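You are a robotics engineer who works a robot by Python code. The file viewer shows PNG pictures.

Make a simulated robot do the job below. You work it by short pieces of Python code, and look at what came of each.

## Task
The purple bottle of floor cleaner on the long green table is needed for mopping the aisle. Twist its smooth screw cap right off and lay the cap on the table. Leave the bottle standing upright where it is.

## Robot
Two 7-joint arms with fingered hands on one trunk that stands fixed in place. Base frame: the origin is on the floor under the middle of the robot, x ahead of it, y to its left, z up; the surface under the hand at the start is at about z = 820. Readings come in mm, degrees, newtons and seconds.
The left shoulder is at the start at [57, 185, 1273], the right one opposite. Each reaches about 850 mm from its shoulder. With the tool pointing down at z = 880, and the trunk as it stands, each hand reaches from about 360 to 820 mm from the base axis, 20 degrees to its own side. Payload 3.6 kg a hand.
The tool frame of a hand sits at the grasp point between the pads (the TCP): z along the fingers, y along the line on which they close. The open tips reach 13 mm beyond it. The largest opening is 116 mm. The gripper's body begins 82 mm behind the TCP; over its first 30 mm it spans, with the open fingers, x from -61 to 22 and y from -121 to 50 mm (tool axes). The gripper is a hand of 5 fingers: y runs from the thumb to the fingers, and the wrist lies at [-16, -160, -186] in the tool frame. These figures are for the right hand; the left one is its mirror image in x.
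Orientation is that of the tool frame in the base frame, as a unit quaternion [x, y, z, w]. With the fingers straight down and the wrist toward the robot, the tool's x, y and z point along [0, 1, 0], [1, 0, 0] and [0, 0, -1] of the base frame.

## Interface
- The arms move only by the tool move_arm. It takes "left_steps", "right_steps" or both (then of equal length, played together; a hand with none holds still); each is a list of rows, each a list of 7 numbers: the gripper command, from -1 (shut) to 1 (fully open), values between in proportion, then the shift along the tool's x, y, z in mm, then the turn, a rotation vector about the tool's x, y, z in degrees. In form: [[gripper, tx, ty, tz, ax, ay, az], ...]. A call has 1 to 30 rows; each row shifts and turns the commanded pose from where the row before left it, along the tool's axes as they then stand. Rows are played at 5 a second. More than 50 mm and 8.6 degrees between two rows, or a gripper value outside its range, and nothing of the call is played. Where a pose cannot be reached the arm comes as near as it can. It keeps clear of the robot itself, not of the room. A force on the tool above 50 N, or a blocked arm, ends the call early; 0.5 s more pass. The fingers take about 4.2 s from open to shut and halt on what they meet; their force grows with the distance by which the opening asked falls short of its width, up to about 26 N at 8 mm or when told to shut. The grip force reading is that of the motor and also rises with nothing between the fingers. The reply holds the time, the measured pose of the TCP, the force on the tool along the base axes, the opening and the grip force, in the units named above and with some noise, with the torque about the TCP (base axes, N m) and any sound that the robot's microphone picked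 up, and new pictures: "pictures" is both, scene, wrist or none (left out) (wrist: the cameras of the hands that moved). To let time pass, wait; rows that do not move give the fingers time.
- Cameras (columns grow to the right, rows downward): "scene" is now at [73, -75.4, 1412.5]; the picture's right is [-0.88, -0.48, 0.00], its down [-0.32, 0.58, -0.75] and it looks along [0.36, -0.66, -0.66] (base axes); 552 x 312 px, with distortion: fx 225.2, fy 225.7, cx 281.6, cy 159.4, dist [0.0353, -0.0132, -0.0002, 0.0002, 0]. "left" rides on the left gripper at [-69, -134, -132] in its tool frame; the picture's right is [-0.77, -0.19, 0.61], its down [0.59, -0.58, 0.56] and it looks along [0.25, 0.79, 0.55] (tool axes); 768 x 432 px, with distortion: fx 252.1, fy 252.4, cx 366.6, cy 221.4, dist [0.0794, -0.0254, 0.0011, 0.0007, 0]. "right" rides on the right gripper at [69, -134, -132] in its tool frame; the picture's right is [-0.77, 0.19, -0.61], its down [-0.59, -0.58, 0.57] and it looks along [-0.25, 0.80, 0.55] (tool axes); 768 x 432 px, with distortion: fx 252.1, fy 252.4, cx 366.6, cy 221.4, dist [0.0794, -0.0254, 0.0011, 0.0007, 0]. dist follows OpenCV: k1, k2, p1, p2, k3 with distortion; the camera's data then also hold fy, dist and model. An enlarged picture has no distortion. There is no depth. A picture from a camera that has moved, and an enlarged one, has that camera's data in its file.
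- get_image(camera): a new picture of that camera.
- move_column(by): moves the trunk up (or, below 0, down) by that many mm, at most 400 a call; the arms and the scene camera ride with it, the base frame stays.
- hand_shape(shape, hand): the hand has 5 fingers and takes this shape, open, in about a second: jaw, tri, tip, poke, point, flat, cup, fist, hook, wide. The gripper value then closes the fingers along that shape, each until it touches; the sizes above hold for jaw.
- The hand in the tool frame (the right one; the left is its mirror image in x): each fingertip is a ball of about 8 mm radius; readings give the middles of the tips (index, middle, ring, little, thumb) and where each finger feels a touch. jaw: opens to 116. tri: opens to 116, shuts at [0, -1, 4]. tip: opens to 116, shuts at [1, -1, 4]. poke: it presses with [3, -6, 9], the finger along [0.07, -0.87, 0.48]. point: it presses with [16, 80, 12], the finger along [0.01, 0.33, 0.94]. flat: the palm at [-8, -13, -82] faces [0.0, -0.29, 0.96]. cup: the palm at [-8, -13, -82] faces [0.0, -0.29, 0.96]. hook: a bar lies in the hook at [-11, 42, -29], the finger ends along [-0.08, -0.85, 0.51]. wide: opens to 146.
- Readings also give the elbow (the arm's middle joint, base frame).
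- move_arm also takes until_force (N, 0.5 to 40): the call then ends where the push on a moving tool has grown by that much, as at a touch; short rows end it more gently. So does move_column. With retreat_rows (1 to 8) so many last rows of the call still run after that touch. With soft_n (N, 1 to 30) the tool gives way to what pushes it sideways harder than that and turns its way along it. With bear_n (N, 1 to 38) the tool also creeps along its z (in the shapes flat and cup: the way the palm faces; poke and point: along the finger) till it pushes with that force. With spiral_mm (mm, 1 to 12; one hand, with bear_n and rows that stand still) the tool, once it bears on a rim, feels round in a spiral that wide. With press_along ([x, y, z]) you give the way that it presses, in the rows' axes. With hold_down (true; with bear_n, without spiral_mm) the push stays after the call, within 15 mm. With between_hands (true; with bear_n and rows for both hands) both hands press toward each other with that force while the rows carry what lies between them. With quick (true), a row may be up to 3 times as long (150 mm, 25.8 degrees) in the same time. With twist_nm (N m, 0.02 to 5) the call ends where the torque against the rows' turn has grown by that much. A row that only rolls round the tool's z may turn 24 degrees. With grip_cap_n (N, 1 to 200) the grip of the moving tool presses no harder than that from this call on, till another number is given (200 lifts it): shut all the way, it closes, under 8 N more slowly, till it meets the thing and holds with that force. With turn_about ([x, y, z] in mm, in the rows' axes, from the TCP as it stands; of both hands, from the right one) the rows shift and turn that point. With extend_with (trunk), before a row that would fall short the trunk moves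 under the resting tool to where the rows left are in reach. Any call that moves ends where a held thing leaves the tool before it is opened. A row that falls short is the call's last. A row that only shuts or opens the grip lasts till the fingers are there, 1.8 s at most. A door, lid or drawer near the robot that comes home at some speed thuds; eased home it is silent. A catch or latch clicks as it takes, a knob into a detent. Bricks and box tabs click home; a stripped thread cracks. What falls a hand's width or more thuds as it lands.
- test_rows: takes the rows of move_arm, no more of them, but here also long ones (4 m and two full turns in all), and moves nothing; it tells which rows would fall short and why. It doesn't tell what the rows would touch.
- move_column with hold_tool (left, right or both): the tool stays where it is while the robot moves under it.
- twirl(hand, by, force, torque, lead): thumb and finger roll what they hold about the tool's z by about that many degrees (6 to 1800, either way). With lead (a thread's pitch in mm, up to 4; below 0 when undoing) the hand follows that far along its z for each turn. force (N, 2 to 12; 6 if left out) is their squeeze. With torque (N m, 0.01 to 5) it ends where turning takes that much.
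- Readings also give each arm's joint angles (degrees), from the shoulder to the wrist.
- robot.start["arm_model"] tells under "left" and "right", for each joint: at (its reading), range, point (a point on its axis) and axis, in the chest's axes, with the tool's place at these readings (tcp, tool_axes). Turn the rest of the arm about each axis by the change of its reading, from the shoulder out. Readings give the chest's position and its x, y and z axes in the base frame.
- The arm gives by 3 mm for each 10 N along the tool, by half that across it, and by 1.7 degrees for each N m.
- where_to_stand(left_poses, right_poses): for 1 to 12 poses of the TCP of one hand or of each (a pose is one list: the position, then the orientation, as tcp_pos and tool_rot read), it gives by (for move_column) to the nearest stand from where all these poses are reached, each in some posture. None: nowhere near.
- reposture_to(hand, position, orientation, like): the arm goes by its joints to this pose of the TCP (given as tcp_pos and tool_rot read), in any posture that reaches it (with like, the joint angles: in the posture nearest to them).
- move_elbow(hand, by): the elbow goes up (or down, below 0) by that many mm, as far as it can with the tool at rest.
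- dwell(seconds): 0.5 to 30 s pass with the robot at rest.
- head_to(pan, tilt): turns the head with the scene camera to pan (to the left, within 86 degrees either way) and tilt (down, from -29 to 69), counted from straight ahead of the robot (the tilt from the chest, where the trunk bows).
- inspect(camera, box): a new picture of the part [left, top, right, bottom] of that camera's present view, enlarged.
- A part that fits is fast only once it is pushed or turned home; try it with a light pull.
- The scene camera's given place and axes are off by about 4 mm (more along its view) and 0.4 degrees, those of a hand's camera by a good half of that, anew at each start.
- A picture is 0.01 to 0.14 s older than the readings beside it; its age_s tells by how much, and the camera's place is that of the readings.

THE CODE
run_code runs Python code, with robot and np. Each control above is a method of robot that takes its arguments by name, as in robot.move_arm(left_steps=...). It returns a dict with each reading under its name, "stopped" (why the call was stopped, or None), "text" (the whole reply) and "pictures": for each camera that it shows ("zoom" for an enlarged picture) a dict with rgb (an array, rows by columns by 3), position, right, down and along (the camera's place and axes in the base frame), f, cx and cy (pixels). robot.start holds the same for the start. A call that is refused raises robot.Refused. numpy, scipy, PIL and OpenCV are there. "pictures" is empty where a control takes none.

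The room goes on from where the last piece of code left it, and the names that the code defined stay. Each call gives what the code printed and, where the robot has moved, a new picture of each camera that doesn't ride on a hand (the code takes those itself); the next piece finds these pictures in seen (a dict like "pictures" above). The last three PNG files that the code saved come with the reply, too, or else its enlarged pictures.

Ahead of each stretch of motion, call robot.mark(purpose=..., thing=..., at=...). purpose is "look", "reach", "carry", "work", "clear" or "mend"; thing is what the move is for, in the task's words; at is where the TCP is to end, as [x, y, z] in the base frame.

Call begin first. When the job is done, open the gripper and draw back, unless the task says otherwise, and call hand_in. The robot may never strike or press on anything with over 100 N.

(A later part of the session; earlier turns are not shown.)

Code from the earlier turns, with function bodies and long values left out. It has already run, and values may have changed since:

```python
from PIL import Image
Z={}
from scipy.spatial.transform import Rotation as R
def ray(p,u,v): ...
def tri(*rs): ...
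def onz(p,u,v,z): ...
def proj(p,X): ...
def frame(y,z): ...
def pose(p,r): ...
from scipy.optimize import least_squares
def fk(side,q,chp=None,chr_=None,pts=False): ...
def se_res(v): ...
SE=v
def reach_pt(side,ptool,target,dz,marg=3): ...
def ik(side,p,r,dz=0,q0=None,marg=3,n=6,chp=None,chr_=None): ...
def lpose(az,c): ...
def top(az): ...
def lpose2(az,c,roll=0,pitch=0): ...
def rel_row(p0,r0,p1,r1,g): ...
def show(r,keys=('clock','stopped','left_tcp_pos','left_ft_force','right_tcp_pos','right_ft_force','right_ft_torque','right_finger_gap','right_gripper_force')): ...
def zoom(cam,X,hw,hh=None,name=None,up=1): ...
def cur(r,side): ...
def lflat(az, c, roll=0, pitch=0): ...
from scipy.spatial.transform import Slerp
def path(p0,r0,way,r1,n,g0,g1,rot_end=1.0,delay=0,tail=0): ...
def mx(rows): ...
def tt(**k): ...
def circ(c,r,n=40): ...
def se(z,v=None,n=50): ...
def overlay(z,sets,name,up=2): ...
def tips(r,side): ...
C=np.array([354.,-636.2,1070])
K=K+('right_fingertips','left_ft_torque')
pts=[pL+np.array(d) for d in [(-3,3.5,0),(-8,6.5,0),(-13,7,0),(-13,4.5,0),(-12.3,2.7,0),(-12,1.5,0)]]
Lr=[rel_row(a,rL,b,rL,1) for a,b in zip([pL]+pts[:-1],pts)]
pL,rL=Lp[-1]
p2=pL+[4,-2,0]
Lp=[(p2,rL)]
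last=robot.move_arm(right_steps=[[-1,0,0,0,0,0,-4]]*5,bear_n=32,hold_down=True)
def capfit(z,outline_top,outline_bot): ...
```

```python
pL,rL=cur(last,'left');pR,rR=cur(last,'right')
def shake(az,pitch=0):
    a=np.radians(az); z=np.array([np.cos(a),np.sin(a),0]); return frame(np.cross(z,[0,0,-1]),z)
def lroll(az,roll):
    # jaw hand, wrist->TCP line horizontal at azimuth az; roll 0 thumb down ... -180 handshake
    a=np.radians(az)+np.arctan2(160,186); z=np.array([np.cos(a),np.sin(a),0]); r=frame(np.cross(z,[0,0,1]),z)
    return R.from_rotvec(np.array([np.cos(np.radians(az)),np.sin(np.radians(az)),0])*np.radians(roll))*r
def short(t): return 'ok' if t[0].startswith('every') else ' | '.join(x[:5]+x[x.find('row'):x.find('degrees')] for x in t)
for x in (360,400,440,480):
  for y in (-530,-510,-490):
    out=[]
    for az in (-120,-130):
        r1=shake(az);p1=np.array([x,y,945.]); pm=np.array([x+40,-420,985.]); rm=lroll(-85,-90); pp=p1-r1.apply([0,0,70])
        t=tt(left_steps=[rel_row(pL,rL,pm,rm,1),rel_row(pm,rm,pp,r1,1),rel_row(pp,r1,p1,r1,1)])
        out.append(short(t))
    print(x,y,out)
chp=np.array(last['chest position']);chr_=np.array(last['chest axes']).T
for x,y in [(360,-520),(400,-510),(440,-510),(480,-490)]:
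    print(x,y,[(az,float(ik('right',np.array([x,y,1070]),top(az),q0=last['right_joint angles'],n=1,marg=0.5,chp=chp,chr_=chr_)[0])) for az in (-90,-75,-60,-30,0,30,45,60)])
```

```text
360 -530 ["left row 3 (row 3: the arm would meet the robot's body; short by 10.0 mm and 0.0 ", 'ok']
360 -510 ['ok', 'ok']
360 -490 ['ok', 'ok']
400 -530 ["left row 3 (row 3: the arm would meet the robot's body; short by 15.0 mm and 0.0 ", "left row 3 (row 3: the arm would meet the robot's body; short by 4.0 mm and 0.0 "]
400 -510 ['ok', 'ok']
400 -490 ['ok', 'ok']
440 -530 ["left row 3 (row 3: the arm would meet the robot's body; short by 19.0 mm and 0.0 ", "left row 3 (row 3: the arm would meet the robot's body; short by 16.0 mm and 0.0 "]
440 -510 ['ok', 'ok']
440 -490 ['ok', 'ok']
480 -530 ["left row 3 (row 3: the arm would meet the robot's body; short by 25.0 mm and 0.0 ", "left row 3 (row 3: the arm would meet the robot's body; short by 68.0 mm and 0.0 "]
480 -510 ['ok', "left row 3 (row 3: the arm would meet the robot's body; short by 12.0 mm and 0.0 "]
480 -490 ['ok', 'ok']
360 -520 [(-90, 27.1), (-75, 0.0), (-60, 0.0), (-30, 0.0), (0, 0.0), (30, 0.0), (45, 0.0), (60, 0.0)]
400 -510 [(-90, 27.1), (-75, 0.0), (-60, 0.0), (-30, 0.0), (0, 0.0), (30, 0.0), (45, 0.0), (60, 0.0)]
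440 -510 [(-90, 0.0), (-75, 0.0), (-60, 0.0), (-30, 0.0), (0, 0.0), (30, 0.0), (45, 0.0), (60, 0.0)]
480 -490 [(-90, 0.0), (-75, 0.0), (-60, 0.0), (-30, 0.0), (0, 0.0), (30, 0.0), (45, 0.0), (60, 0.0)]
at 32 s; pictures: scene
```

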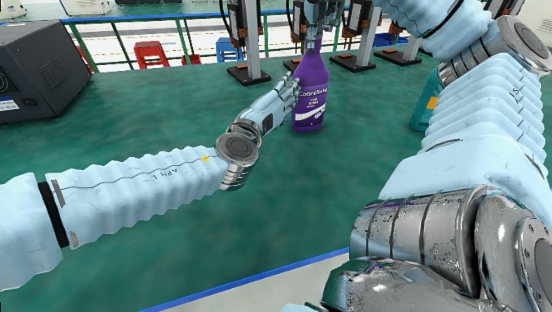

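```python
robot.mark(purpose='mend',thing='purple bottle (change from a brace to a full grip)',at=[440,-510,945])
d=rL.inv().apply([0.1,1,0])
Lr=[[1,*(d*k),0,0,0] for k in (8,8,6,3)]
Rr=[[-1,0,0,0,0,0,2],[-1,0,0,-2.5,0,0,2],[-1,0,0,-4,0,0,1],[-1,0,0,-3,0,0,0]]
last=robot.move_arm(left_steps=Lr,right_steps=Rr); show(last,K)
last=robot.hand_shape(shape='jaw',hand='left'); print(last['text'])
zoom('scene',[353,-630,950],110,name='a.png',up=2);
```

```text
{'clock': 33.2, 'stopped': None, 'left_tcp_pos': [450.1, -458.6, 955.9], 'left_ft_force': [-0.5, -0.4, -0.1], 'left_mean force': None, 'left_touch': None, 'right_tcp_pos': [354.8, -636.5, 1060.9], 'right_tool_rot': [0.993, 0.12, 0.004, 0.006], 'right_ft_force': [-0.4, -3.7, 14.4], 'right_mean force': None, 'right_ft_torque': [-0.26, 0.0, -0.16], 'right_finger_gap': 27.4, 'right_touch': [[6.9, 19.8, 4.3], [-8.1, 19.8, 6.1], None, None, [3.7, -17.1, -10.3]], 'sound': None, 'right_fingertips': [[10.7, 24.3, 5.0], [-10.2, 23.3, 4.5], [-25.6, -24.8, -66.2], [-38.7, -26.8, -72.1], [1.7, -26.6, 5.9]], 'left_ft_torque': [0.02, 0.0, -0.04]}
clock: 34.1
left_tcp_pos: [449.6, -458.5, 956.1]
left_tool_rot: [0.7, -0.129, 0.695, 0.102]
left_ft_force: [-0.3, 1.5, -0.1]
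left_ft_torque: [0.02, 0.02, 0.03]
left_finger_gap: 106.9
left_gripper_force: 0.1
left_shape: jaw
left_fingertips: [[-9.6, 67.5, 4.0], [10.0, 67.6, 4.0], [28.1, 71.6, -1.0], [46.9, 68.0, -21.6], [-9.8, -59.6, 5.0]]
left_joint angles: [111.8, -3.1, -89.8, 82.6, -12.8, -42.9, 23.6]
left_elbow: [378.4, 25.4, 1065.0]
right_tcp_pos: [354.8, -636.5, 1060.9]
right_tool_rot: [0.993, 0.12, 0.004, 0.006]
right_ft_force: [1.0, -3.3, 14.7]
right_ft_torque: [-0.29, -0.05, -0.12]
right_finger_gap: 27.4
right_gripper_force: 26.2
right_shape: tri
right_fingertips: [[10.7, 24.3, 5.0], [-10.2, 23.3, 4.5], [-25.6, -24.8, -66.2], [-38.7, -26.8, -72.1], [1.7, -26.6, 5.9]]
right_touch: [[6.1, 19.9, 5.2], [-8.1, 20.2, 6.4], -, -, [3.0, -16.9, -11.3]]
right_joint angles: [-40.0, 90.6, 82.0, 103.9, 54.3, -105.6, 66.3]
right_elbow: [52.2, -498.1, 1101.4]
trunk travel left (down, up): [-242.0, 521.0]
chest position: [66.4, 0.6, 1047.1]
chest axes: [[0.9749, -0.0001, -0.2228], [0.0001, 1.0, -0.0004], [0.2228, 0.0003, 0.9749]]
head pan, tilt: [-61.5, 41.3]
at 34 s; pictures: scene, a.png
```

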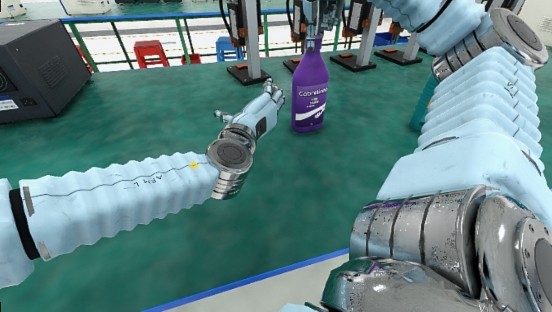

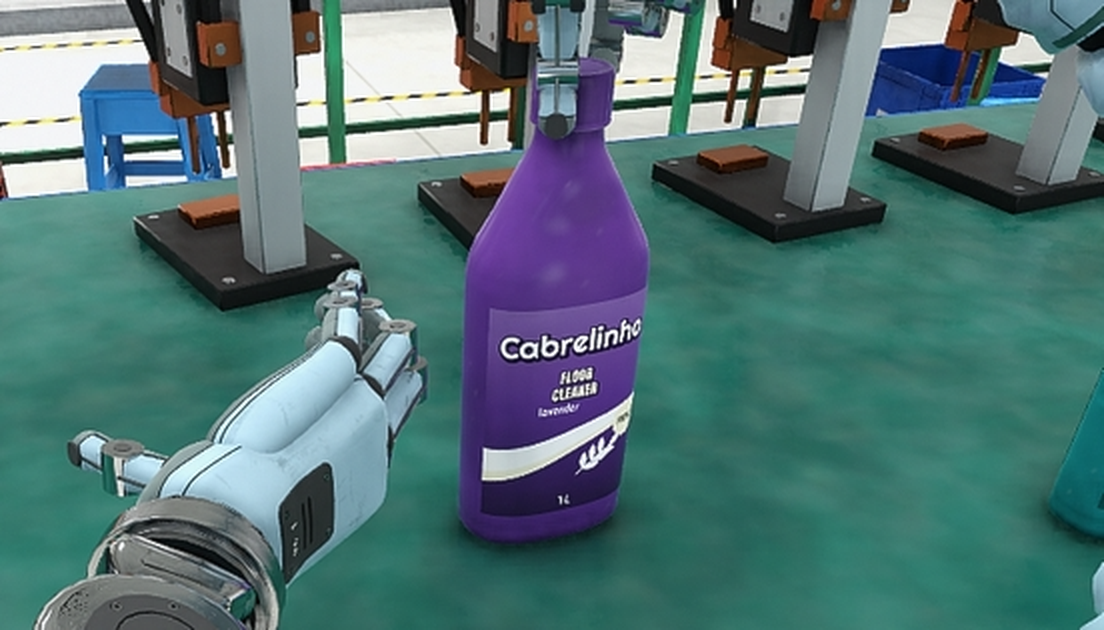

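```python
pL,rL=cur(last,'left');pR,rR=cur(last,'right')
HOME=np.array([354.,-636.]); W2=np.array([440.,-510.])
pLg=np.array([440.,-508,945]); rLg=shake(-128)
z0=rL.apply([0,0,1]); azs=np.degrees(np.arctan2(z0[1],z0[0]))-40.7; aze=-128+40.7
E=(lroll(azs,0).inv()*rL).as_rotvec()
n=24; Lr=[];pp,rr=pL,rL
w=np.ones(n);w[0]=w[-1]=0.55;U=np.cumsum(w)/w.sum()
for u in U:
    r=lroll(azs+(aze-azs)*u,-180*u)*R.from_rotvec(E*(1-u)); p=pL+(pLg-pL)*u*u+np.array([0,0,10])*np.sin(np.pi*u)
    Lr.append(rel_row(pp,rr,p,r,1));pp,rr=p,r
print(mx(Lr),np.degrees((rr.inv()*rLg).magnitude()))
Rr=[[-1,0,0,0,0,0,0]]*18+[[-1,0,0,-k,0,0,0] for k in (3,4,4,4,4,3)]
t=tt(left_steps=Lr,right_steps=Rr);print(t)
if t==['every row is in reach']:
    robot.mark(purpose='carry',thing='purple bottle (into reach of the left hand)',at=[440,-510,1061])
    last=robot.move_arm(left_steps=Lr,right_steps=Rr,pictures='wrist'); print(last['text'])
    Z['up']=zoom('scene',[353,-630,950],110,name='a.png',up=2)
    im=Image.fromarray(last['pictures']['left']['rgb']);im.resize((1152,648),Image.LANCZOS).save('left.png')
```

```text
(np.float64(4.7), np.float64(7.9)) 0.0026133360583225447
['every row is in reach']
clock: 40.3
left_tcp_pos: [441.0, -505.9, 942.4]
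left_tool_rot: [-0.634, -0.31, 0.638, -0.309]
left_ft_force: [0.0, -0.4, -0.5]
left_ft_torque: [-0.06, -0.03, 0.03]
left_finger_gap: 116.2
left_gripper_force: 0.0
left_shape: jaw
left_fingertips: [[-9.3, 64.9, 5.3], [10.6, 65.9, 4.5], [27.3, 65.5, -0.8], [43.3, 61.7, -15.8], [0.0, -67.6, 3.4]]
left_joint angles: [86.2, -12.6, -65.3, 52.3, 0.7, 1.6, 150.7]
left_elbow: [348.2, 17.2, 944.5]
right_tcp_pos: [354.7, -638.4, 1073.9]
right_tool_rot: [0.993, 0.122, 0.0, -0.002]
right_ft_force: [0.4, -0.3, -9.2]
right_ft_torque: [-0.04, 0.03, 0.0]
right_finger_gap: 36.2
right_gripper_force: 25.7
right_shape: tri
right_fingertips: [[10.1, 22.9, 5.0], [-10.3, 22.8, 4.7], [-26.1, -23.4, -64.8], [-38.7, -26.8, -72.1], [2.1, -26.8, 4.6]]
right_touch: [[7.7, 18.2, 4.7], [-9.0, 17.5, 5.2], -, -, [3.0, -18.1, -8.8]]
right_joint angles: [-39.0, 91.9, 83.5, 101.8, 54.8, -107.5, 63.9]
right_elbow: [54.1, -499.3, 1108.1]
left joints allow a turn about the tool's z of: [10.0, -20.0]
right joints allow a turn about the tool's z of: [20.0, -100.0]
trunk travel left (down, up): [-242.0, 521.0]
chest position: [67.6, -2.4, 1049.8]
chest axes: [[0.9749, 0.0004, -0.2227], [-0.0001, 1.0, 0.0016], [0.2227, -0.0015, 0.9749]]
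head pan, tilt: [-61.5, 41.3]
at 40 s; pictures: scene, a.png, left.png
```

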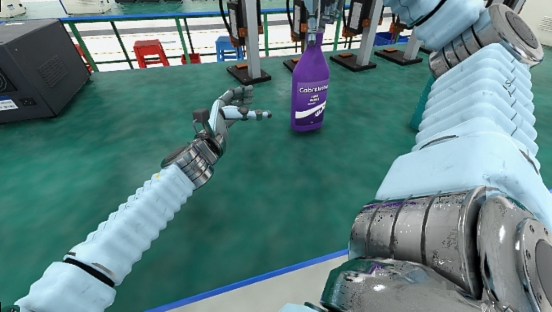

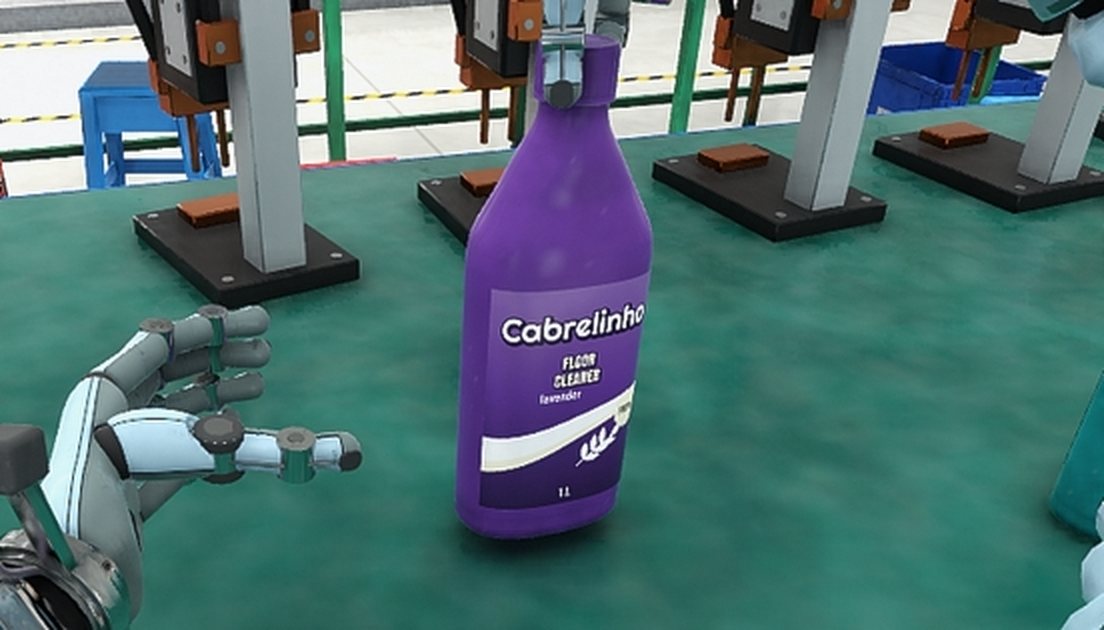

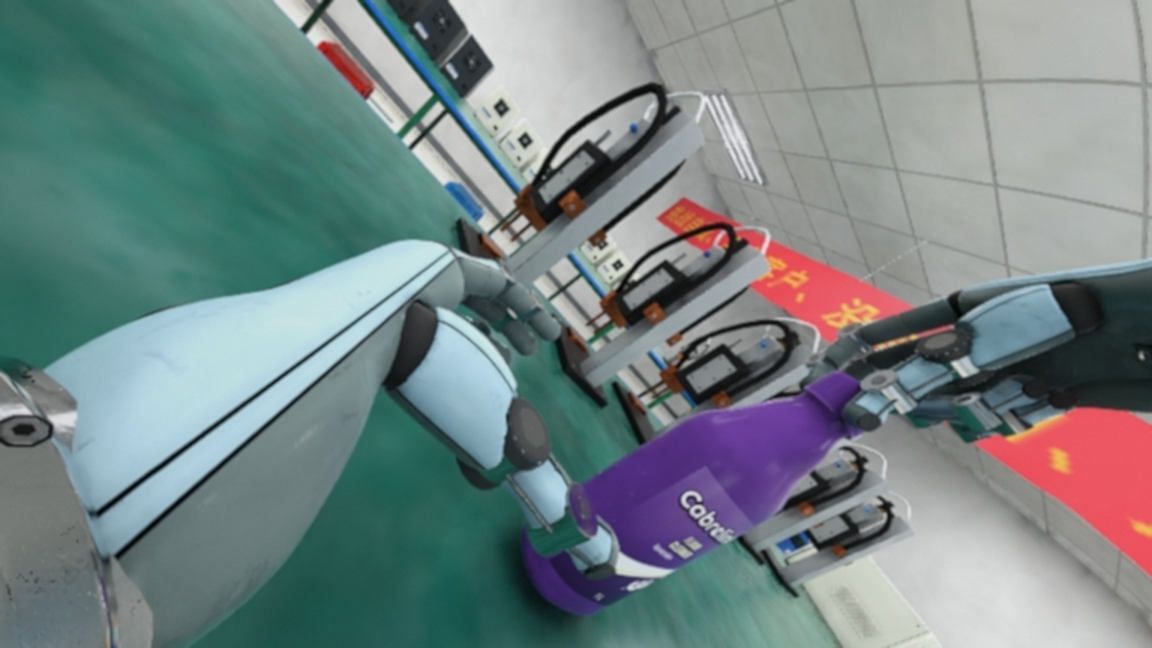

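```python
def basepose(z,a,b,dz=0):
    A0=onz(Z['d'],408/2,473/2,840);B0_=onz(Z['d'],593/2,453/2,846)
    A_=onz(z,a[0]/2,a[1]/2,840+dz);B_=onz(z,b[0]/2,b[1]/2,846+dz)
    ang=np.arctan2(*(A_-B_)[1::-1])-np.arctan2(*(A0-B0_)[1::-1])
    c=(A_+B_)/2+R.from_rotvec([0,0,ang]).apply(np.r_[HOME,843]-(A0+B0_)/2)
    return c[:2].round(1),np.degrees(ang).round(1)
print(basepose(Z['up'],(480,504),(564,492),12)); print(basepose(Z['t2'],(481,512),(562,501)),basepose(Z['pre'],(478,513),(560,503)))
zl=zoom('left',[354,-630,940],150,110)
bc,ang=basepose(Z['up'],(480,504),(564,492),12)
v=SE.copy();v[:2]=bc;v[2]+=np.radians(ang); v2=v.copy();v2[:2]=bc*0.35+np.array([354.7,-638.4])*0.65
overlay(zl,[(se(835,v),(255,255,0)),(se(990,v2),(0,255,255)),(circ([354.7,-638.4,1058],20),(255,255,0))],'a.png',1.5)
```

```text
(array([ 351.6, -627.6]), np.float64(3.3))
(array([ 354.3, -637. ]), np.float64(2.5)) (array([ 353.6, -632.7]), np.float64(1.2))
at 40 s; pictures: a.png
```

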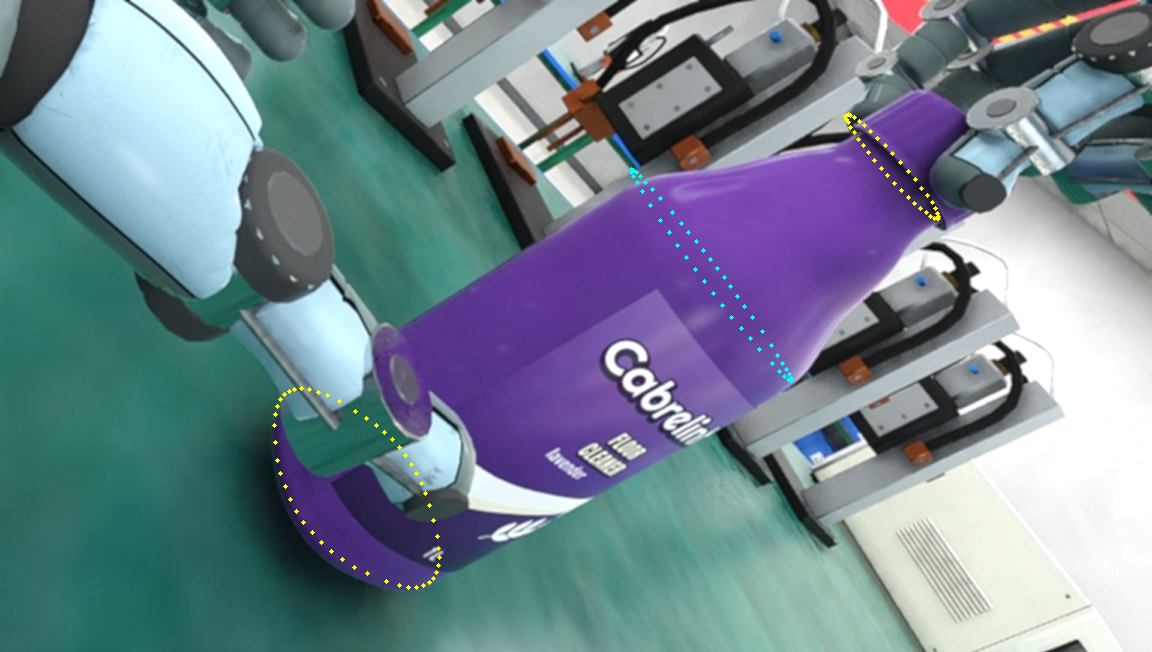

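```python
pR,rR=cur(last,'right')
rR2=R.from_rotvec(np.radians([-2.4,-0.7,3]))*rR
tgt=np.array([440.5,-507.,pR[2]-17])
n=12;Rr=[];pp,rr=pR,rR;sl=Slerp([0,1],R.concatenate([rR,rR2]))
for i in range(1,n+1):
    t_=min(1,i/10);u=3*t_*t_-2*t_**3; tz=np.clip((i-7.5)/4.5,0,1);uz=3*tz*tz-2*tz**3
    p=np.r_[pR[:2]+(tgt-pR)[:2]*u,pR[2]+(tgt-pR)[2]*uz];r=sl(u);Rr.append(rel_row(pp,rr,p,r,-1));pp,rr=p,r
Lr=[[g,0,0,0,0,0,0] for g in [1]*7+[0.9,0.8,0.7,0.6,0.5]]
t=tt(left_steps=Lr,right_steps=Rr);print(t,mx(Rr))
if t==['every row is in reach']:
    last=robot.move_arm(left_steps=Lr,right_steps=Rr,pictures='wrist'); print(last['text'])
    Z['dn']=zoom('scene',[440,-507,950],120,name='a.png',up=2)
    for c in ('left','right'):
        im=Image.fromarray(last['pictures'][c]['rgb']);im.resize((1152,648),Image.LANCZOS).save(c+'.png')
```

```text
['every row is in reach'] (np.float64(23.2), np.float64(0.6))
clock: 44.0
left_tcp_pos: [441.2, -505.3, 943.7]
left_tool_rot: [-0.634, -0.309, 0.638, -0.309]
left_ft_force: [1.6, 0.7, -0.2]
left_ft_torque: [-0.04, 0.01, -0.05]
left_finger_gap: 87.8
left_gripper_force: 0.1
left_shape: jaw
left_fingertips: [[-8.8, 50.1, 4.0], [9.6, 51.7, 4.5], [27.4, 51.4, -0.6], [43.4, 53.7, -16.1], [-0.1, -52.7, 3.8]]
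left_touch: [-, -, -, -, [-3.2, -30.0, -27.0]]
left_joint angles: [86.3, -13.1, -65.1, 51.6, 0.7, 2.1, 150.6]
left_elbow: [346.9, 16.4, 946.3]
right_tcp_pos: [440.0, -504.1, 1062.6]
right_tool_rot: [0.989, 0.147, 0.005, 0.02]
right_ft_force: [1.9, 1.8, 3.4]
right_ft_torque: [-0.03, 0.02, -0.08]
right_finger_gap: 36.4
right_gripper_force: 26.3
right_shape: tri
right_fingertips: [[10.1, 22.9, 5.0], [-10.5, 23.3, 4.6], [-26.1, -23.4, -64.8], [-38.7, -26.8, -72.1], [2.1, -26.8, 4.6]]
right_touch: [[6.4, 19.3, 5.1], [-9.0, 17.8, 4.7], -, -, [3.2, -18.2, -10.7]]
right_joint angles: [-37.4, 109.3, 75.0, 111.2, 63.5, -111.7, 89.8]
right_elbow: [131.8, -481.6, 1158.6]
left joints allow a turn about the tool's z of: [10.0, -20.0]
right joints allow a turn about the tool's z of: [0.0, -140.0]
trunk travel left (down, up): [-242.0, 521.0]
chest position: [67.9, -0.9, 1049.8]
chest axes: [[0.975, 0.0002, -0.2222], [-0.0002, 1.0, 0.0001], [0.2222, 0.0, 0.975]]
head pan, tilt: [-61.5, 41.3]
at 44 s; pictures: scene, a.png, left.png, right.png
```

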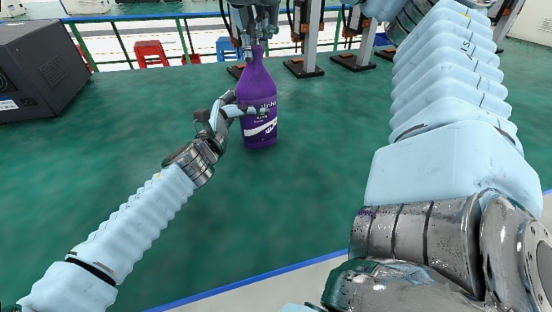

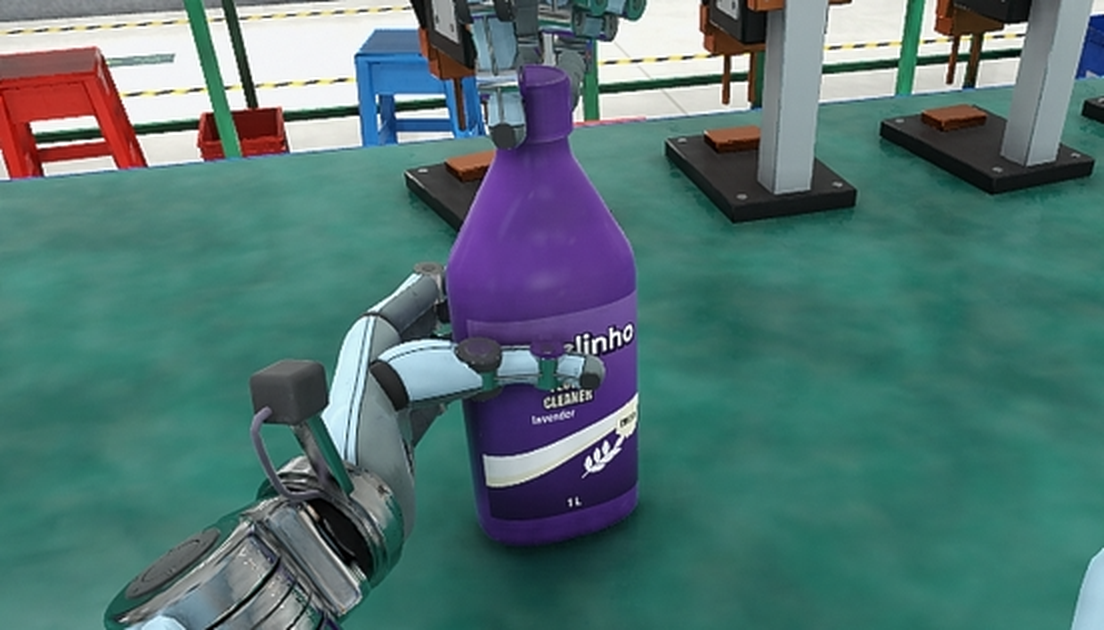

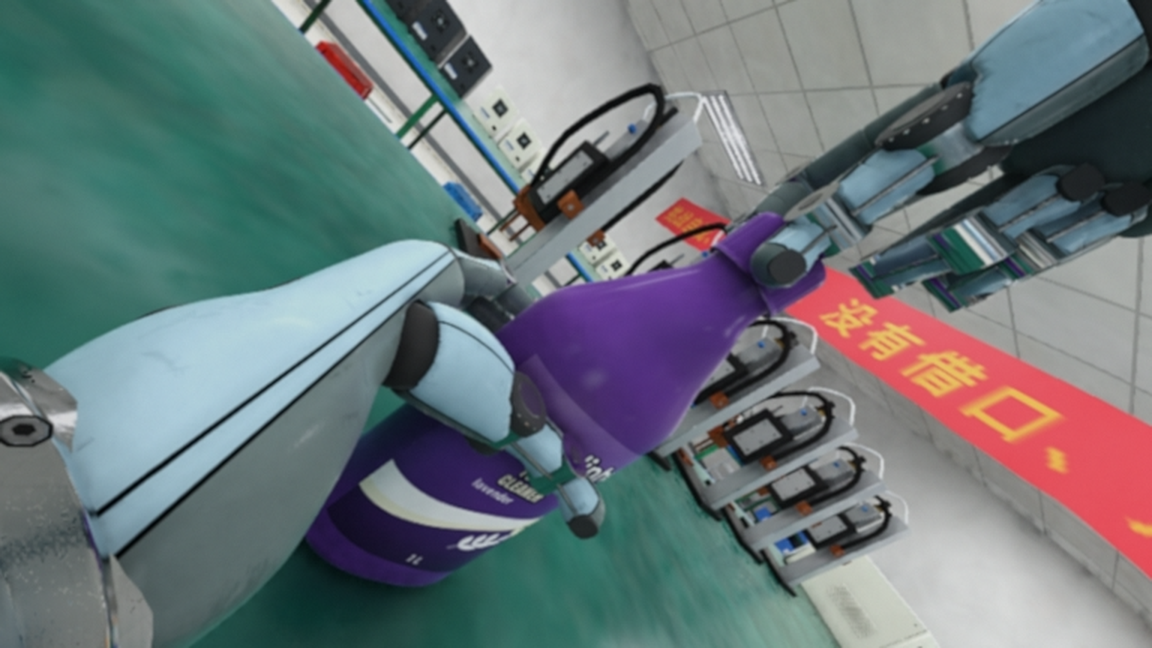

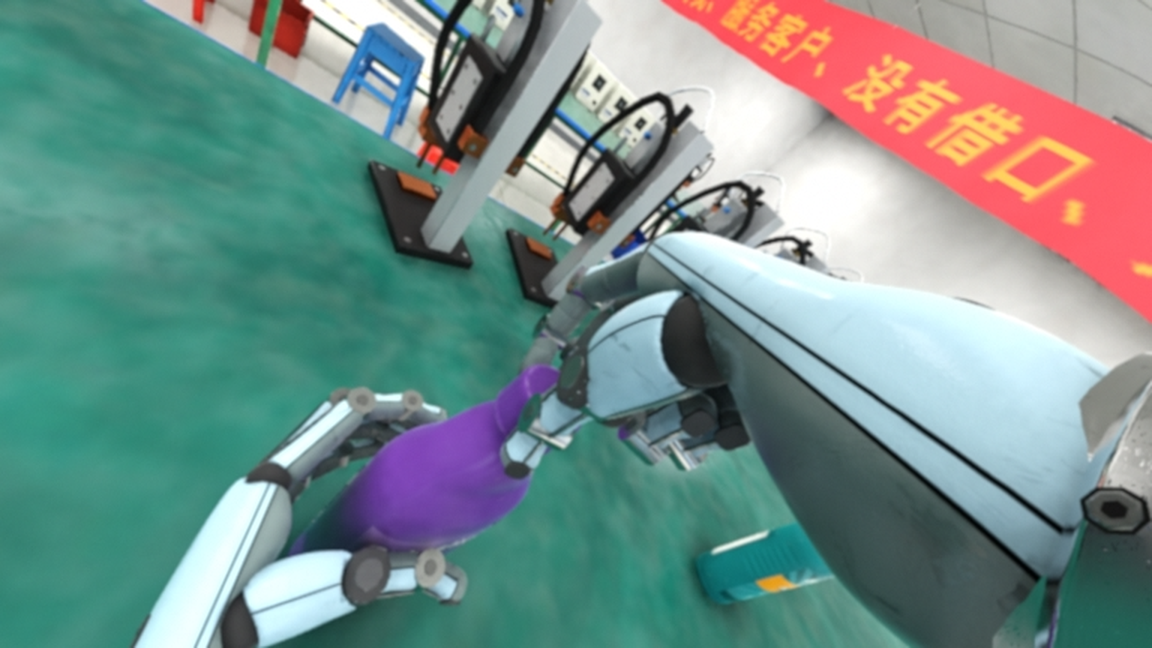

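```python
robot.mark(purpose='reach',thing='purple bottle (grip the body)',at=[441,-505,944])
last=robot.move_arm(left_steps=[[-1,0,0,0,0,0,0]]*2,pictures='wrist'); print(last['text'])
Z['g1']=zoom('scene',[440,-507,950],120,name='a.png',up=2); zoom('right',[440,-507,980],170,name='b.png');
```

```text
clock: 46.7
left_tcp_pos: [439.6, -507.1, 944.3]
left_tool_rot: [-0.634, -0.309, 0.636, -0.314]
left_ft_force: [-1.3, -1.2, 0.4]
left_mean force: [-0.24, -0.02, -0.07]
left_ft_torque: [-0.14, -0.1, 0.18]
left_finger_gap: 73.5
left_gripper_force: 25.8
left_shape: jaw
left_fingertips: [[-7.3, 32.7, 5.2], [10.1, 32.6, 5.0], [28.5, 34.1, 0.3], [43.5, 31.5, -16.4], [0.1, -47.7, 5.9]]
left_touch: [[-6.8, 28.6, 3.8], [10.1, 27.9, 4.0], [27.9, 29.0, -1.0], [44.0, 26.9, -16.5], [-3.1, -31.0, -20.2]]
left_joint angles: [85.7, -13.4, -64.4, 51.7, 0.1, 1.6, 149.8]
left_elbow: [347.5, 15.1, 942.7]
right_tcp_pos: [440.1, -504.4, 1062.5]
right_tool_rot: [0.989, 0.146, 0.006, 0.02]
right_ft_force: [2.3, 1.0, 4.4]
right_mean force: [1.62, 0.93, 3.38]
right_ft_torque: [-0.03, 0.0, -0.14]
right_finger_gap: 36.4
right_gripper_force: 26.2
right_shape: tri
right_fingertips: [[10.1, 22.9, 5.0], [-10.6, 21.5, 5.1], [-26.1, -23.4, -64.8], [-38.7, -26.8, -72.1], [2.1, -26.8, 4.6]]
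right_touch: [[7.1, 18.6, 4.6], [-8.9, 18.4, 4.6], -, -, [2.2, -18.0, -8.9]]
right_joint angles: [-37.4, 109.4, 74.9, 111.1, 63.5, -111.8, 89.9]
right_elbow: [131.8, -481.6, 1158.6]
left joints allow a turn about the tool's z of: [10.0, -20.0]
trunk travel left (down, up): [-242.0, 521.0]
chest position: [68.0, -1.4, 1049.7]
chest axes: [[0.975, -0.0001, -0.2223], [0.0002, 1.0, 0.0006], [0.2223, -0.0006, 0.975]]
head pan, tilt: [-61.5, 41.3]
at 47 s; pictures: scene, a.png, b.png
```

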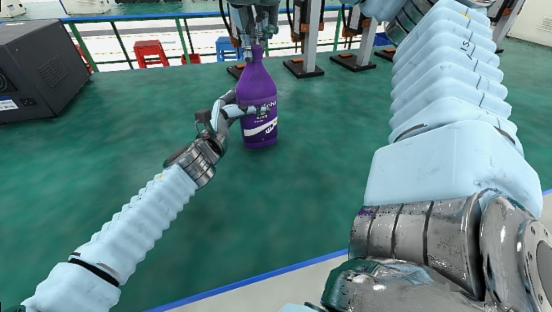

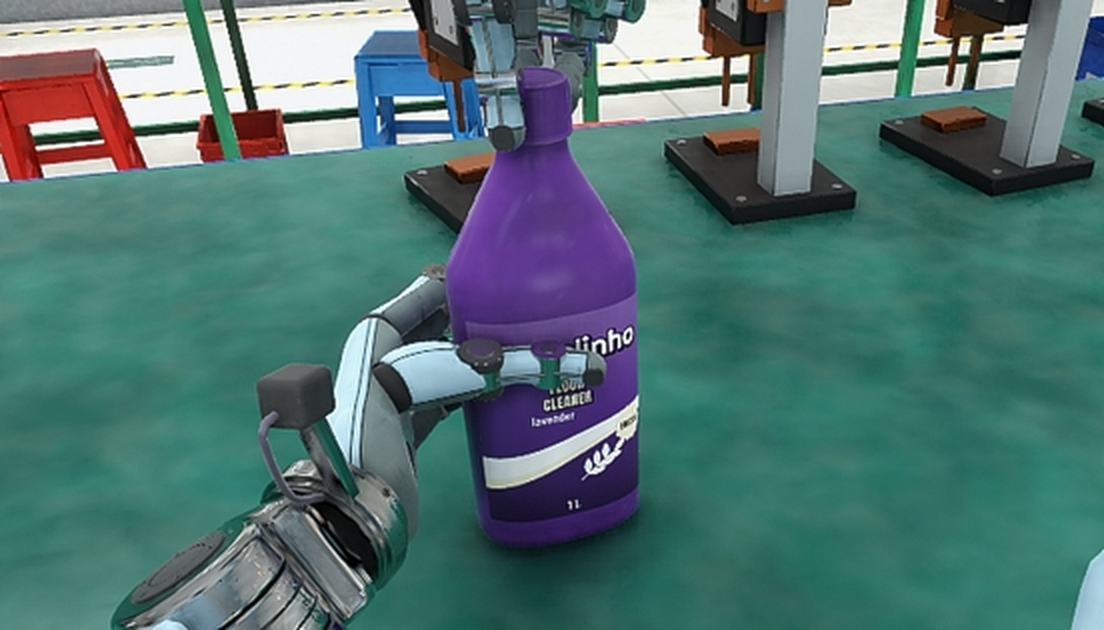

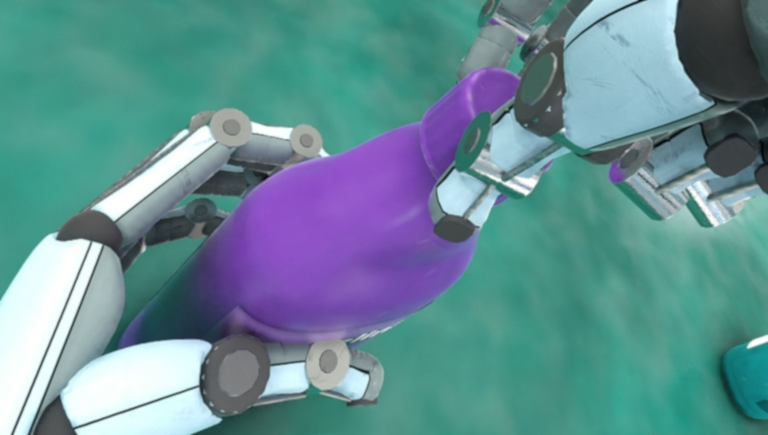

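```python
def scratch_view(name):
    p,_=cur(last,'right'); return zoom('right',p+[0,0,8],64,name=name)
Z['u0']=scratch_view('b.png')
pR,rR=cur(last,'right'); up=rR.inv().apply([0,0,1])
robot.mark(purpose='work',thing='screw cap (twist loose)',at=[440,-504,1063])
Rr=[[-1,*(up*dz),*(up*a)] for dz,a in [(1,4),(0,5),(0,5),(0,5),(0,5),(0,5)]]
last=robot.move_arm(right_steps=Rr); print(last['text'])
Z['g2']=zoom('scene',[440,-507,950],120,name='a.png',up=2); Z['u1']=scratch_view('c.png')
```

```text
clock: 48.4
left_tcp_pos: [439.8, -507.2, 944.3]
left_tool_rot: [-0.634, -0.309, 0.635, -0.315]
left_ft_force: [-1.0, -4.1, 0.6]
left_ft_torque: [-0.19, -0.12, 0.16]
left_finger_gap: 65.9
left_gripper_force: 26.2
left_shape: jaw
left_fingertips: [[-7.3, 32.7, 5.2], [10.1, 33.4, 5.0], [28.5, 34.1, 0.3], [44.6, 32.4, -15.8], [0.3, -47.2, 4.3]]
left_touch: [[-8.1, 28.0, 3.9], [10.3, 28.3, 3.4], [28.1, 29.2, -1.2], [43.8, 27.4, -15.6], [-3.4, -30.3, -20.4]]
left_joint angles: [85.7, -13.3, -64.3, 52.0, 0.1, 1.4, 149.8]
left_elbow: [345.4, 17.0, 944.2]
right_tcp_pos: [440.7, -503.6, 1064.0]
right_tool_rot: [0.921, 0.389, 0.011, 0.018]
right_ft_force: [2.4, 1.5, 1.5]
right_ft_torque: [-0.02, -0.03, -0.01]
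right_finger_gap: 26.7
right_gripper_force: 26.0
right_shape: tri
right_fingertips: [[9.8, 22.2, 5.6], [-10.8, 22.8, 5.1], [-26.1, -23.4, -64.8], [-38.7, -26.8, -72.1], [-1.1, -26.8, 4.5]]
right_touch: [[7.1, 17.5, 4.9], [-9.7, 18.5, 4.4], -, -, [1.2, -17.8, -9.2]]
right_joint angles: [-38.0, 94.8, 82.0, 116.6, 66.9, -92.8, 61.1]
right_elbow: [69.6, -498.4, 1113.7]
right joints allow a turn about the tool's z of: [30.0, -110.0]
trunk travel left (down, up): [-242.0, 521.0]
chest position: [68.5, -0.6, 1047.5]
chest axes: [[0.9747, 0.0003, -0.2234], [-0.0002, 1.0, 0.0007], [0.2234, -0.0007, 0.9747]]
head pan, tilt: [-61.5, 41.3]
at 48 s; pictures: scene, b.png, a.png, c.png
```

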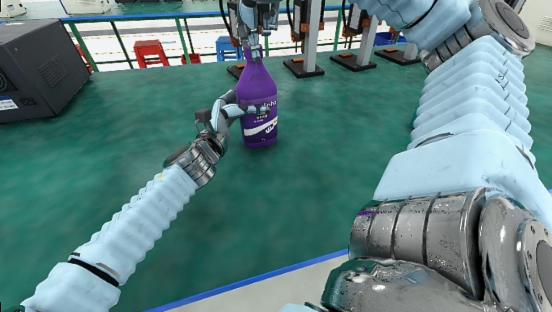

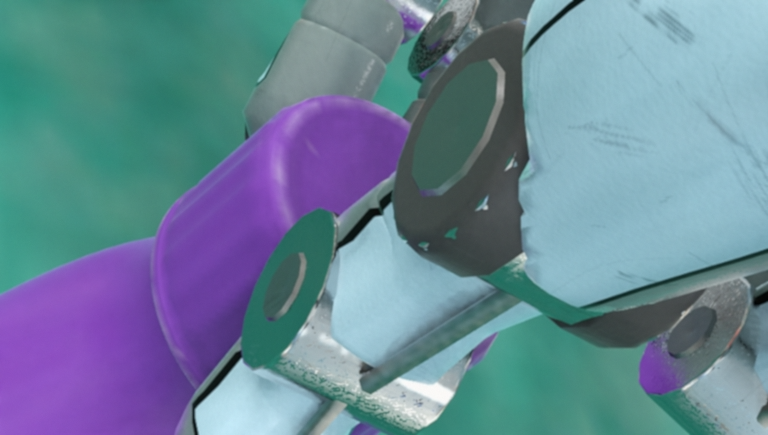

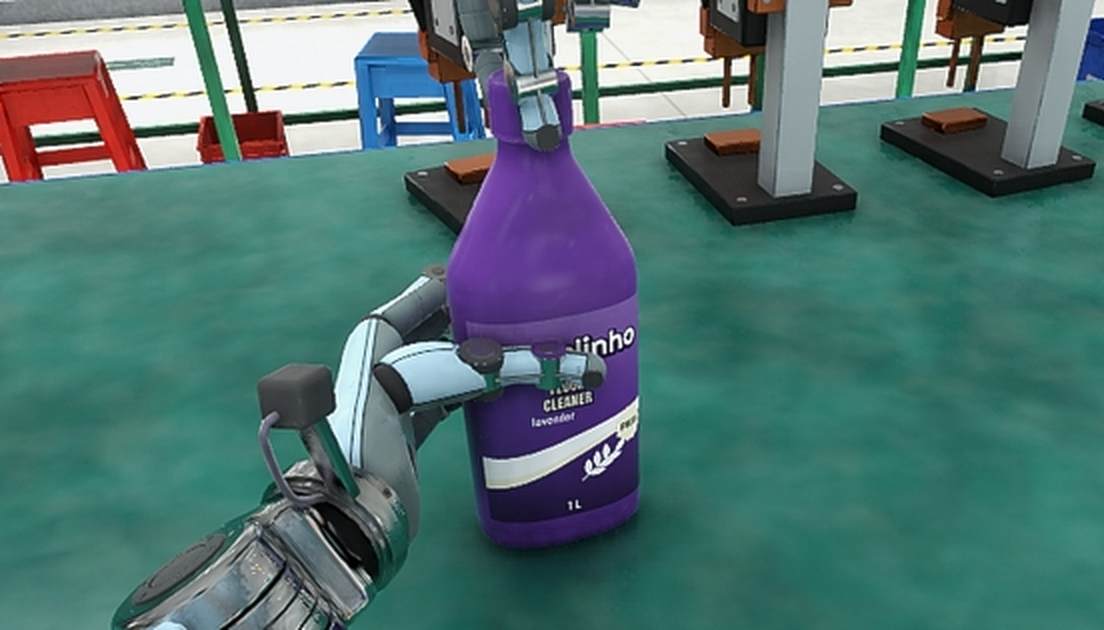

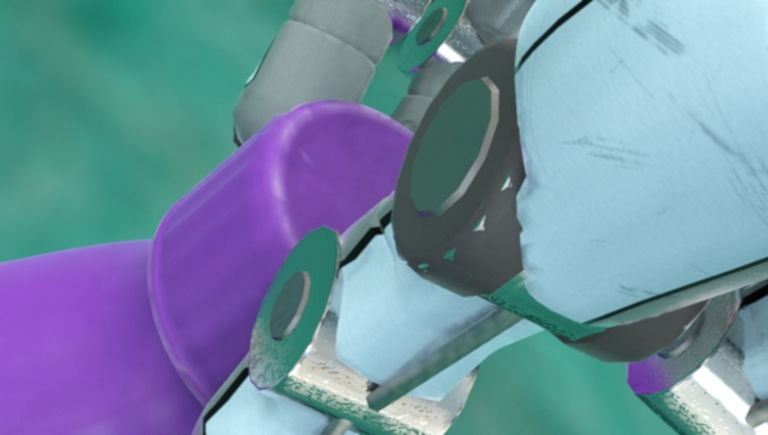

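```python
def azof(r): y=r.apply([0,1,0]); return np.degrees(np.arctan2(y[1],y[0]))
pR,rR=cur(last,'right'); a0=azof(rR)
Rr,_=path(pR,rR,[pR+[0.2,0.1,0.3]],top(a0+16),2,-1,-1)
Rr+=[[-1,0,0,-0.12,0,0,-11]]*8
t=tt(right_steps=Rr);print(a0,t)
if t==['every row is in reach']:
    robot.mark(purpose='work',thing='screw cap (unscrew)',at=[440,-504,1065])
    last=robot.move_arm(right_steps=Rr); print(last['text'])
    zoom('scene',[440,-504,1045],45,name='a.png',up=2); Z['u2']=scratch_view('c.png')
```

```text
-44.21230611282296 ['every row is in reach']
clock: 50.9
left_tcp_pos: [442.6, -505.8, 942.5]
left_tool_rot: [-0.634, -0.308, 0.637, -0.313]
left_ft_force: [0.6, -0.3, 0.1]
left_ft_torque: [-0.19, -0.05, 0.09]
left_finger_gap: 66.0
left_gripper_force: 25.8
left_shape: jaw
left_fingertips: [[-7.3, 32.7, 5.2], [10.1, 33.4, 5.0], [28.5, 34.1, 0.3], [44.6, 32.4, -15.8], [0.3, -47.2, 4.3]]
left_touch: [[-7.9, 28.5, 3.8], [9.9, 28.3, 3.9], [27.4, 28.4, -1.3], [44.2, 27.9, -15.7], [-3.4, -29.9, -20.1]]
left_joint angles: [85.7, -13.2, -64.4, 51.8, 0.2, 1.8, 149.9]
left_elbow: [345.4, 19.4, 943.4]
right_tcp_pos: [439.7, -503.5, 1063.0]
right_tool_rot: [0.26, 0.966, 0.003, 0.0]
right_ft_force: [-0.9, -0.8, 3.4]
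right_ft_torque: [0.1, -0.07, -0.05]
right_finger_gap: 25.9
right_gripper_force: 26.1
right_shape: tri
right_fingertips: [[9.8, 22.2, 5.6], [-11.0, 23.0, 4.0], [-26.1, -23.4, -64.8], [-38.7, -26.8, -72.1], [0.2, -28.6, 4.4]]
right_touch: [[7.0, 17.3, 4.8], [-9.1, 18.3, 4.6], -, -, [1.7, -19.1, -9.4]]
right_joint angles: [-31.9, 117.3, 41.7, 41.5, 160.4, -103.1, -83.4]
right_elbow: [168.1, -467.8, 1170.5]
right joints allow a turn about the tool's z of: [140.0, 0.0]
trunk travel left (down, up): [-242.0, 521.0]
chest position: [68.1, -0.8, 1047.8]
chest axes: [[0.9749, 0.0, -0.2228], [0.0002, 1.0, 0.0009], [0.2228, -0.001, 0.9749]]
head pan, tilt: [-61.5, 41.3]
at 51 s; pictures: scene, a.png, c.png
```

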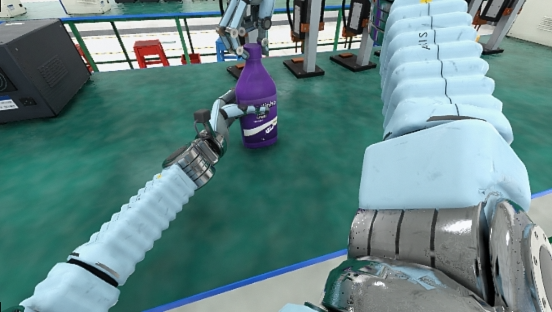

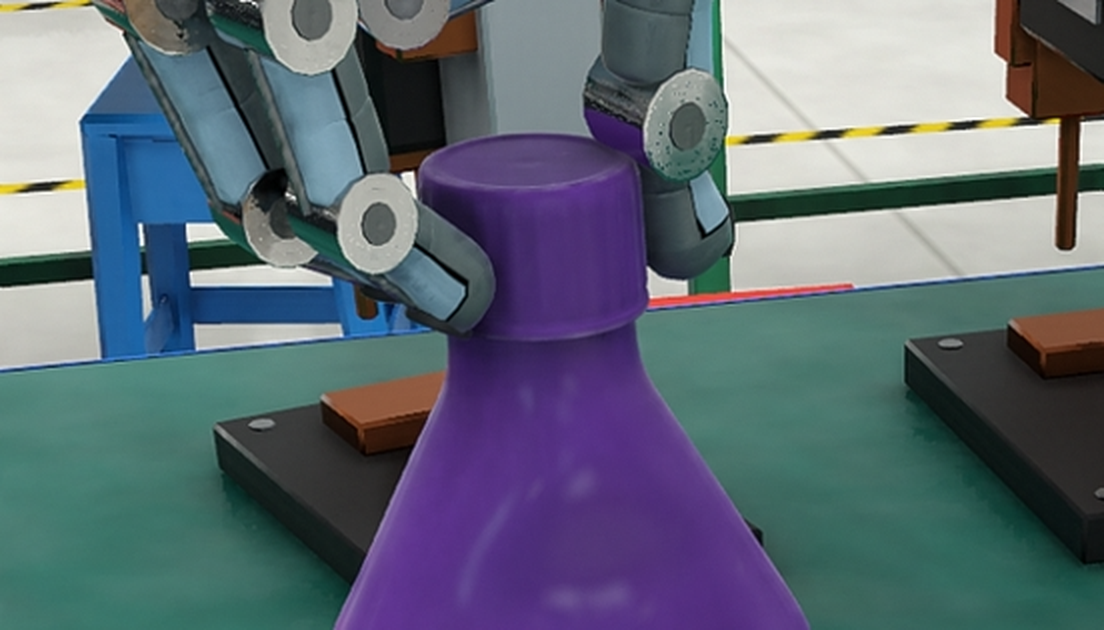

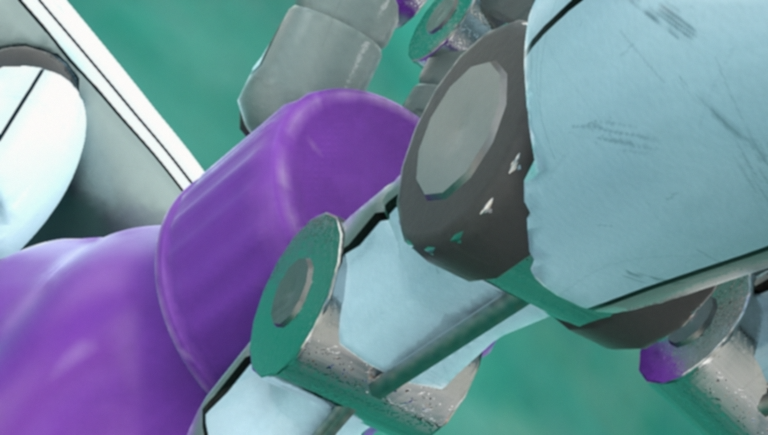

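```python
def stroke(rise0=0,rise=2.0):
    back=[12,20,22,22,22,20,12]
    rows=[[-0.1,0,0,0,0,0,0]]+[[0.08,0,0,-rise0/7,0,0,a] for a in back]+[[-1,0,0,0,0,0,0]]*2
    fw=[6,11,13,13,13,13,13,13,13,13,9]
    rows+=[[-1,0,0,-rise*a/130,0,0,-a] for a in fw]
    return rows
Rr=stroke(4.5,2.0)
t=tt(right_steps=Rr);print(t)
if t==['every row is in reach']:
    last=robot.move_arm(right_steps=Rr,grip_cap_n=15); show(last,K+('right_gripper_force','left_gripper_force')); print([l for l in last['text'].split('\n') if 'sound' in l or 'heard' in l])
    zoom('scene',[440,-504,1045],45,name='a.png',up=2); Z['u3']=scratch_view('c.png')
```

```text
['every row is in reach']
{'clock': 58.6, 'stopped': None, 'left_tcp_pos': [442.1, -506.0, 942.9], 'left_ft_force': [-1.3, -1.0, -0.6], 'left_mean force': None, 'left_touch': [[-7.9, 27.4, 3.6], [10.6, 28.1, 3.8], [26.0, 28.1, -0.7], [44.3, 26.6, -16.3], [-1.8, -31.3, -20.9]], 'right_tcp_pos': [440.4, -504.2, 1066.5], 'right_tool_rot': [0.257, 0.966, 0.002, 0.002], 'right_ft_force': [2.9, 0.5, 2.4], 'right_mean force': None, 'right_ft_torque': [0.07, -0.07, -0.03], 'right_finger_gap': 37.6, 'right_touch': [[8.0, 17.4, 3.5], [-7.2, 17.6, 5.4], None, None, [0.9, -18.9, -7.8]], 'sound': None, 'right_fingertips': [[9.0, 22.8, 4.0], [-9.8, 21.7, 4.6], [-26.0, -26.5, -65.2], [-38.7, -26.8, -72.1], [-1.2, -31.2, 4.7]], 'left_ft_torque': [-0.15, -0.07, 0.07], 'right_gripper_force': 15.2, 'left_gripper_force': 25.6}
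[]
at 59 s; pictures: scene, a.png, c.png
```

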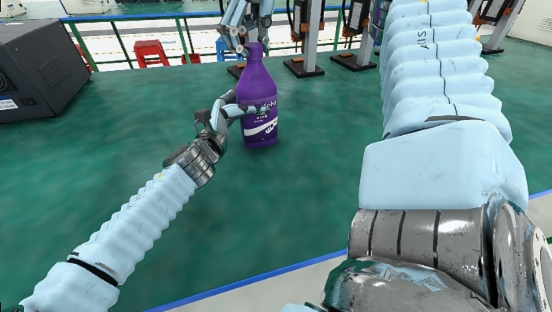

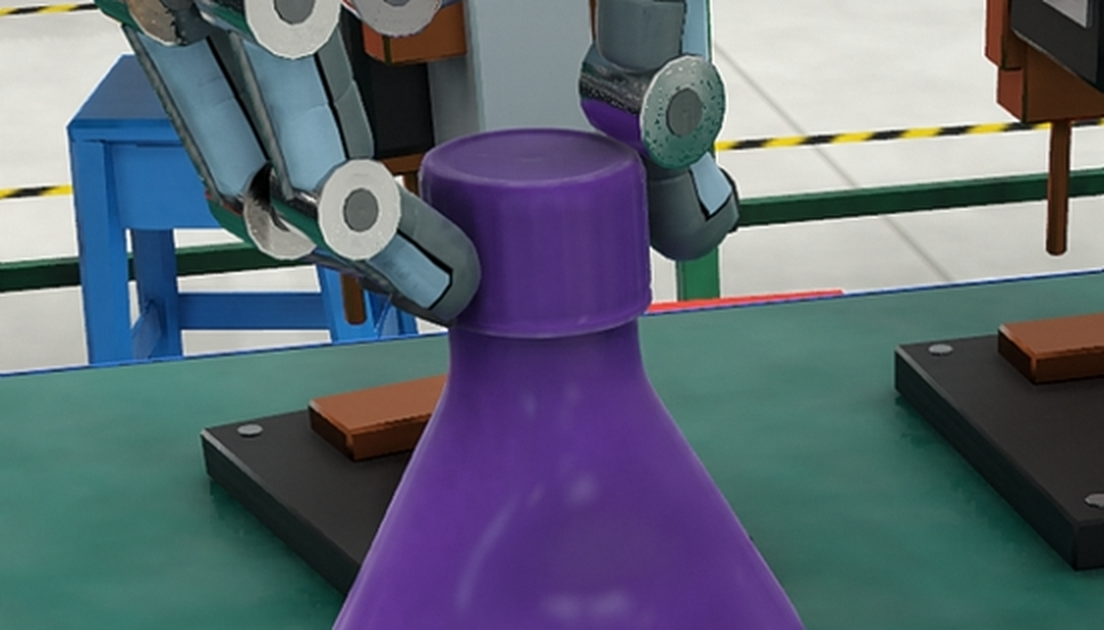

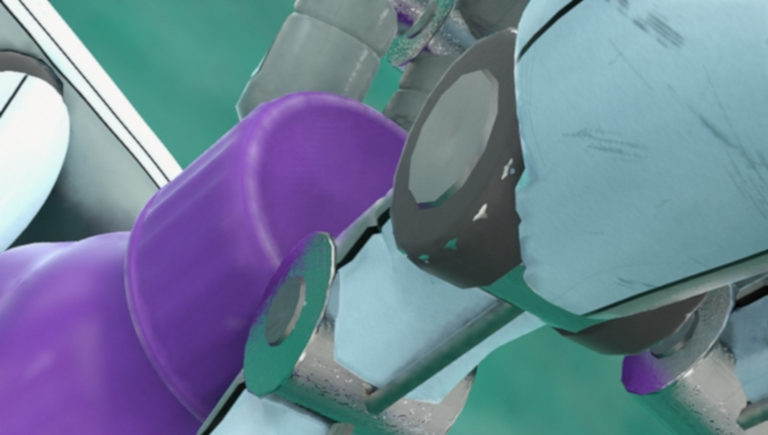

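```python
last=robot.move_arm(right_steps=[[-1,0,0,-1.5,0,0,0]]*4,until_force=5.5); show(last,K)
zoom('scene',[440,-504,1045],45,name='a.png',up=2);
```

```text
{'clock': 60.0, 'stopped': "stopped in row 4 (right hand): the force on the tool changed by as much as was asked; the commanded pose now lies on the row's line, as far along as the tool got", 'left_tcp_pos': [442.1, -506.2, 942.9], 'left_ft_force': [-2.2, -0.1, -0.1], 'left_mean force': None, 'left_touch': [[-8.5, 27.4, 4.1], [11.5, 28.2, 4.5], [27.0, 28.1, -0.4], [43.5, 27.2, -16.8], [-1.4, -31.2, -20.0]], 'right_tcp_pos': [439.3, -504.3, 1067.1], 'right_tool_rot': [0.258, 0.966, 0.0, 0.0], 'right_ft_force': [2.8, -0.6, -3.2], 'right_mean force': None, 'right_ft_torque': [0.1, -0.08, -0.05], 'right_finger_gap': 37.5, 'right_touch': [[7.5, 17.8, 4.6], [-6.6, 17.7, 5.2], None, None, [1.0, -21.7, -7.0]], 'sound': None, 'right_fingertips': [[9.2, 21.6, 4.8], [-9.8, 21.7, 4.6], [-26.0, -26.5, -65.2], [-38.7, -26.8, -72.1], [-1.2, -31.2, 4.7]], 'left_ft_torque': [-0.1, -0.06, 0.03]}
at 60 s; pictures: scene, a.png
```

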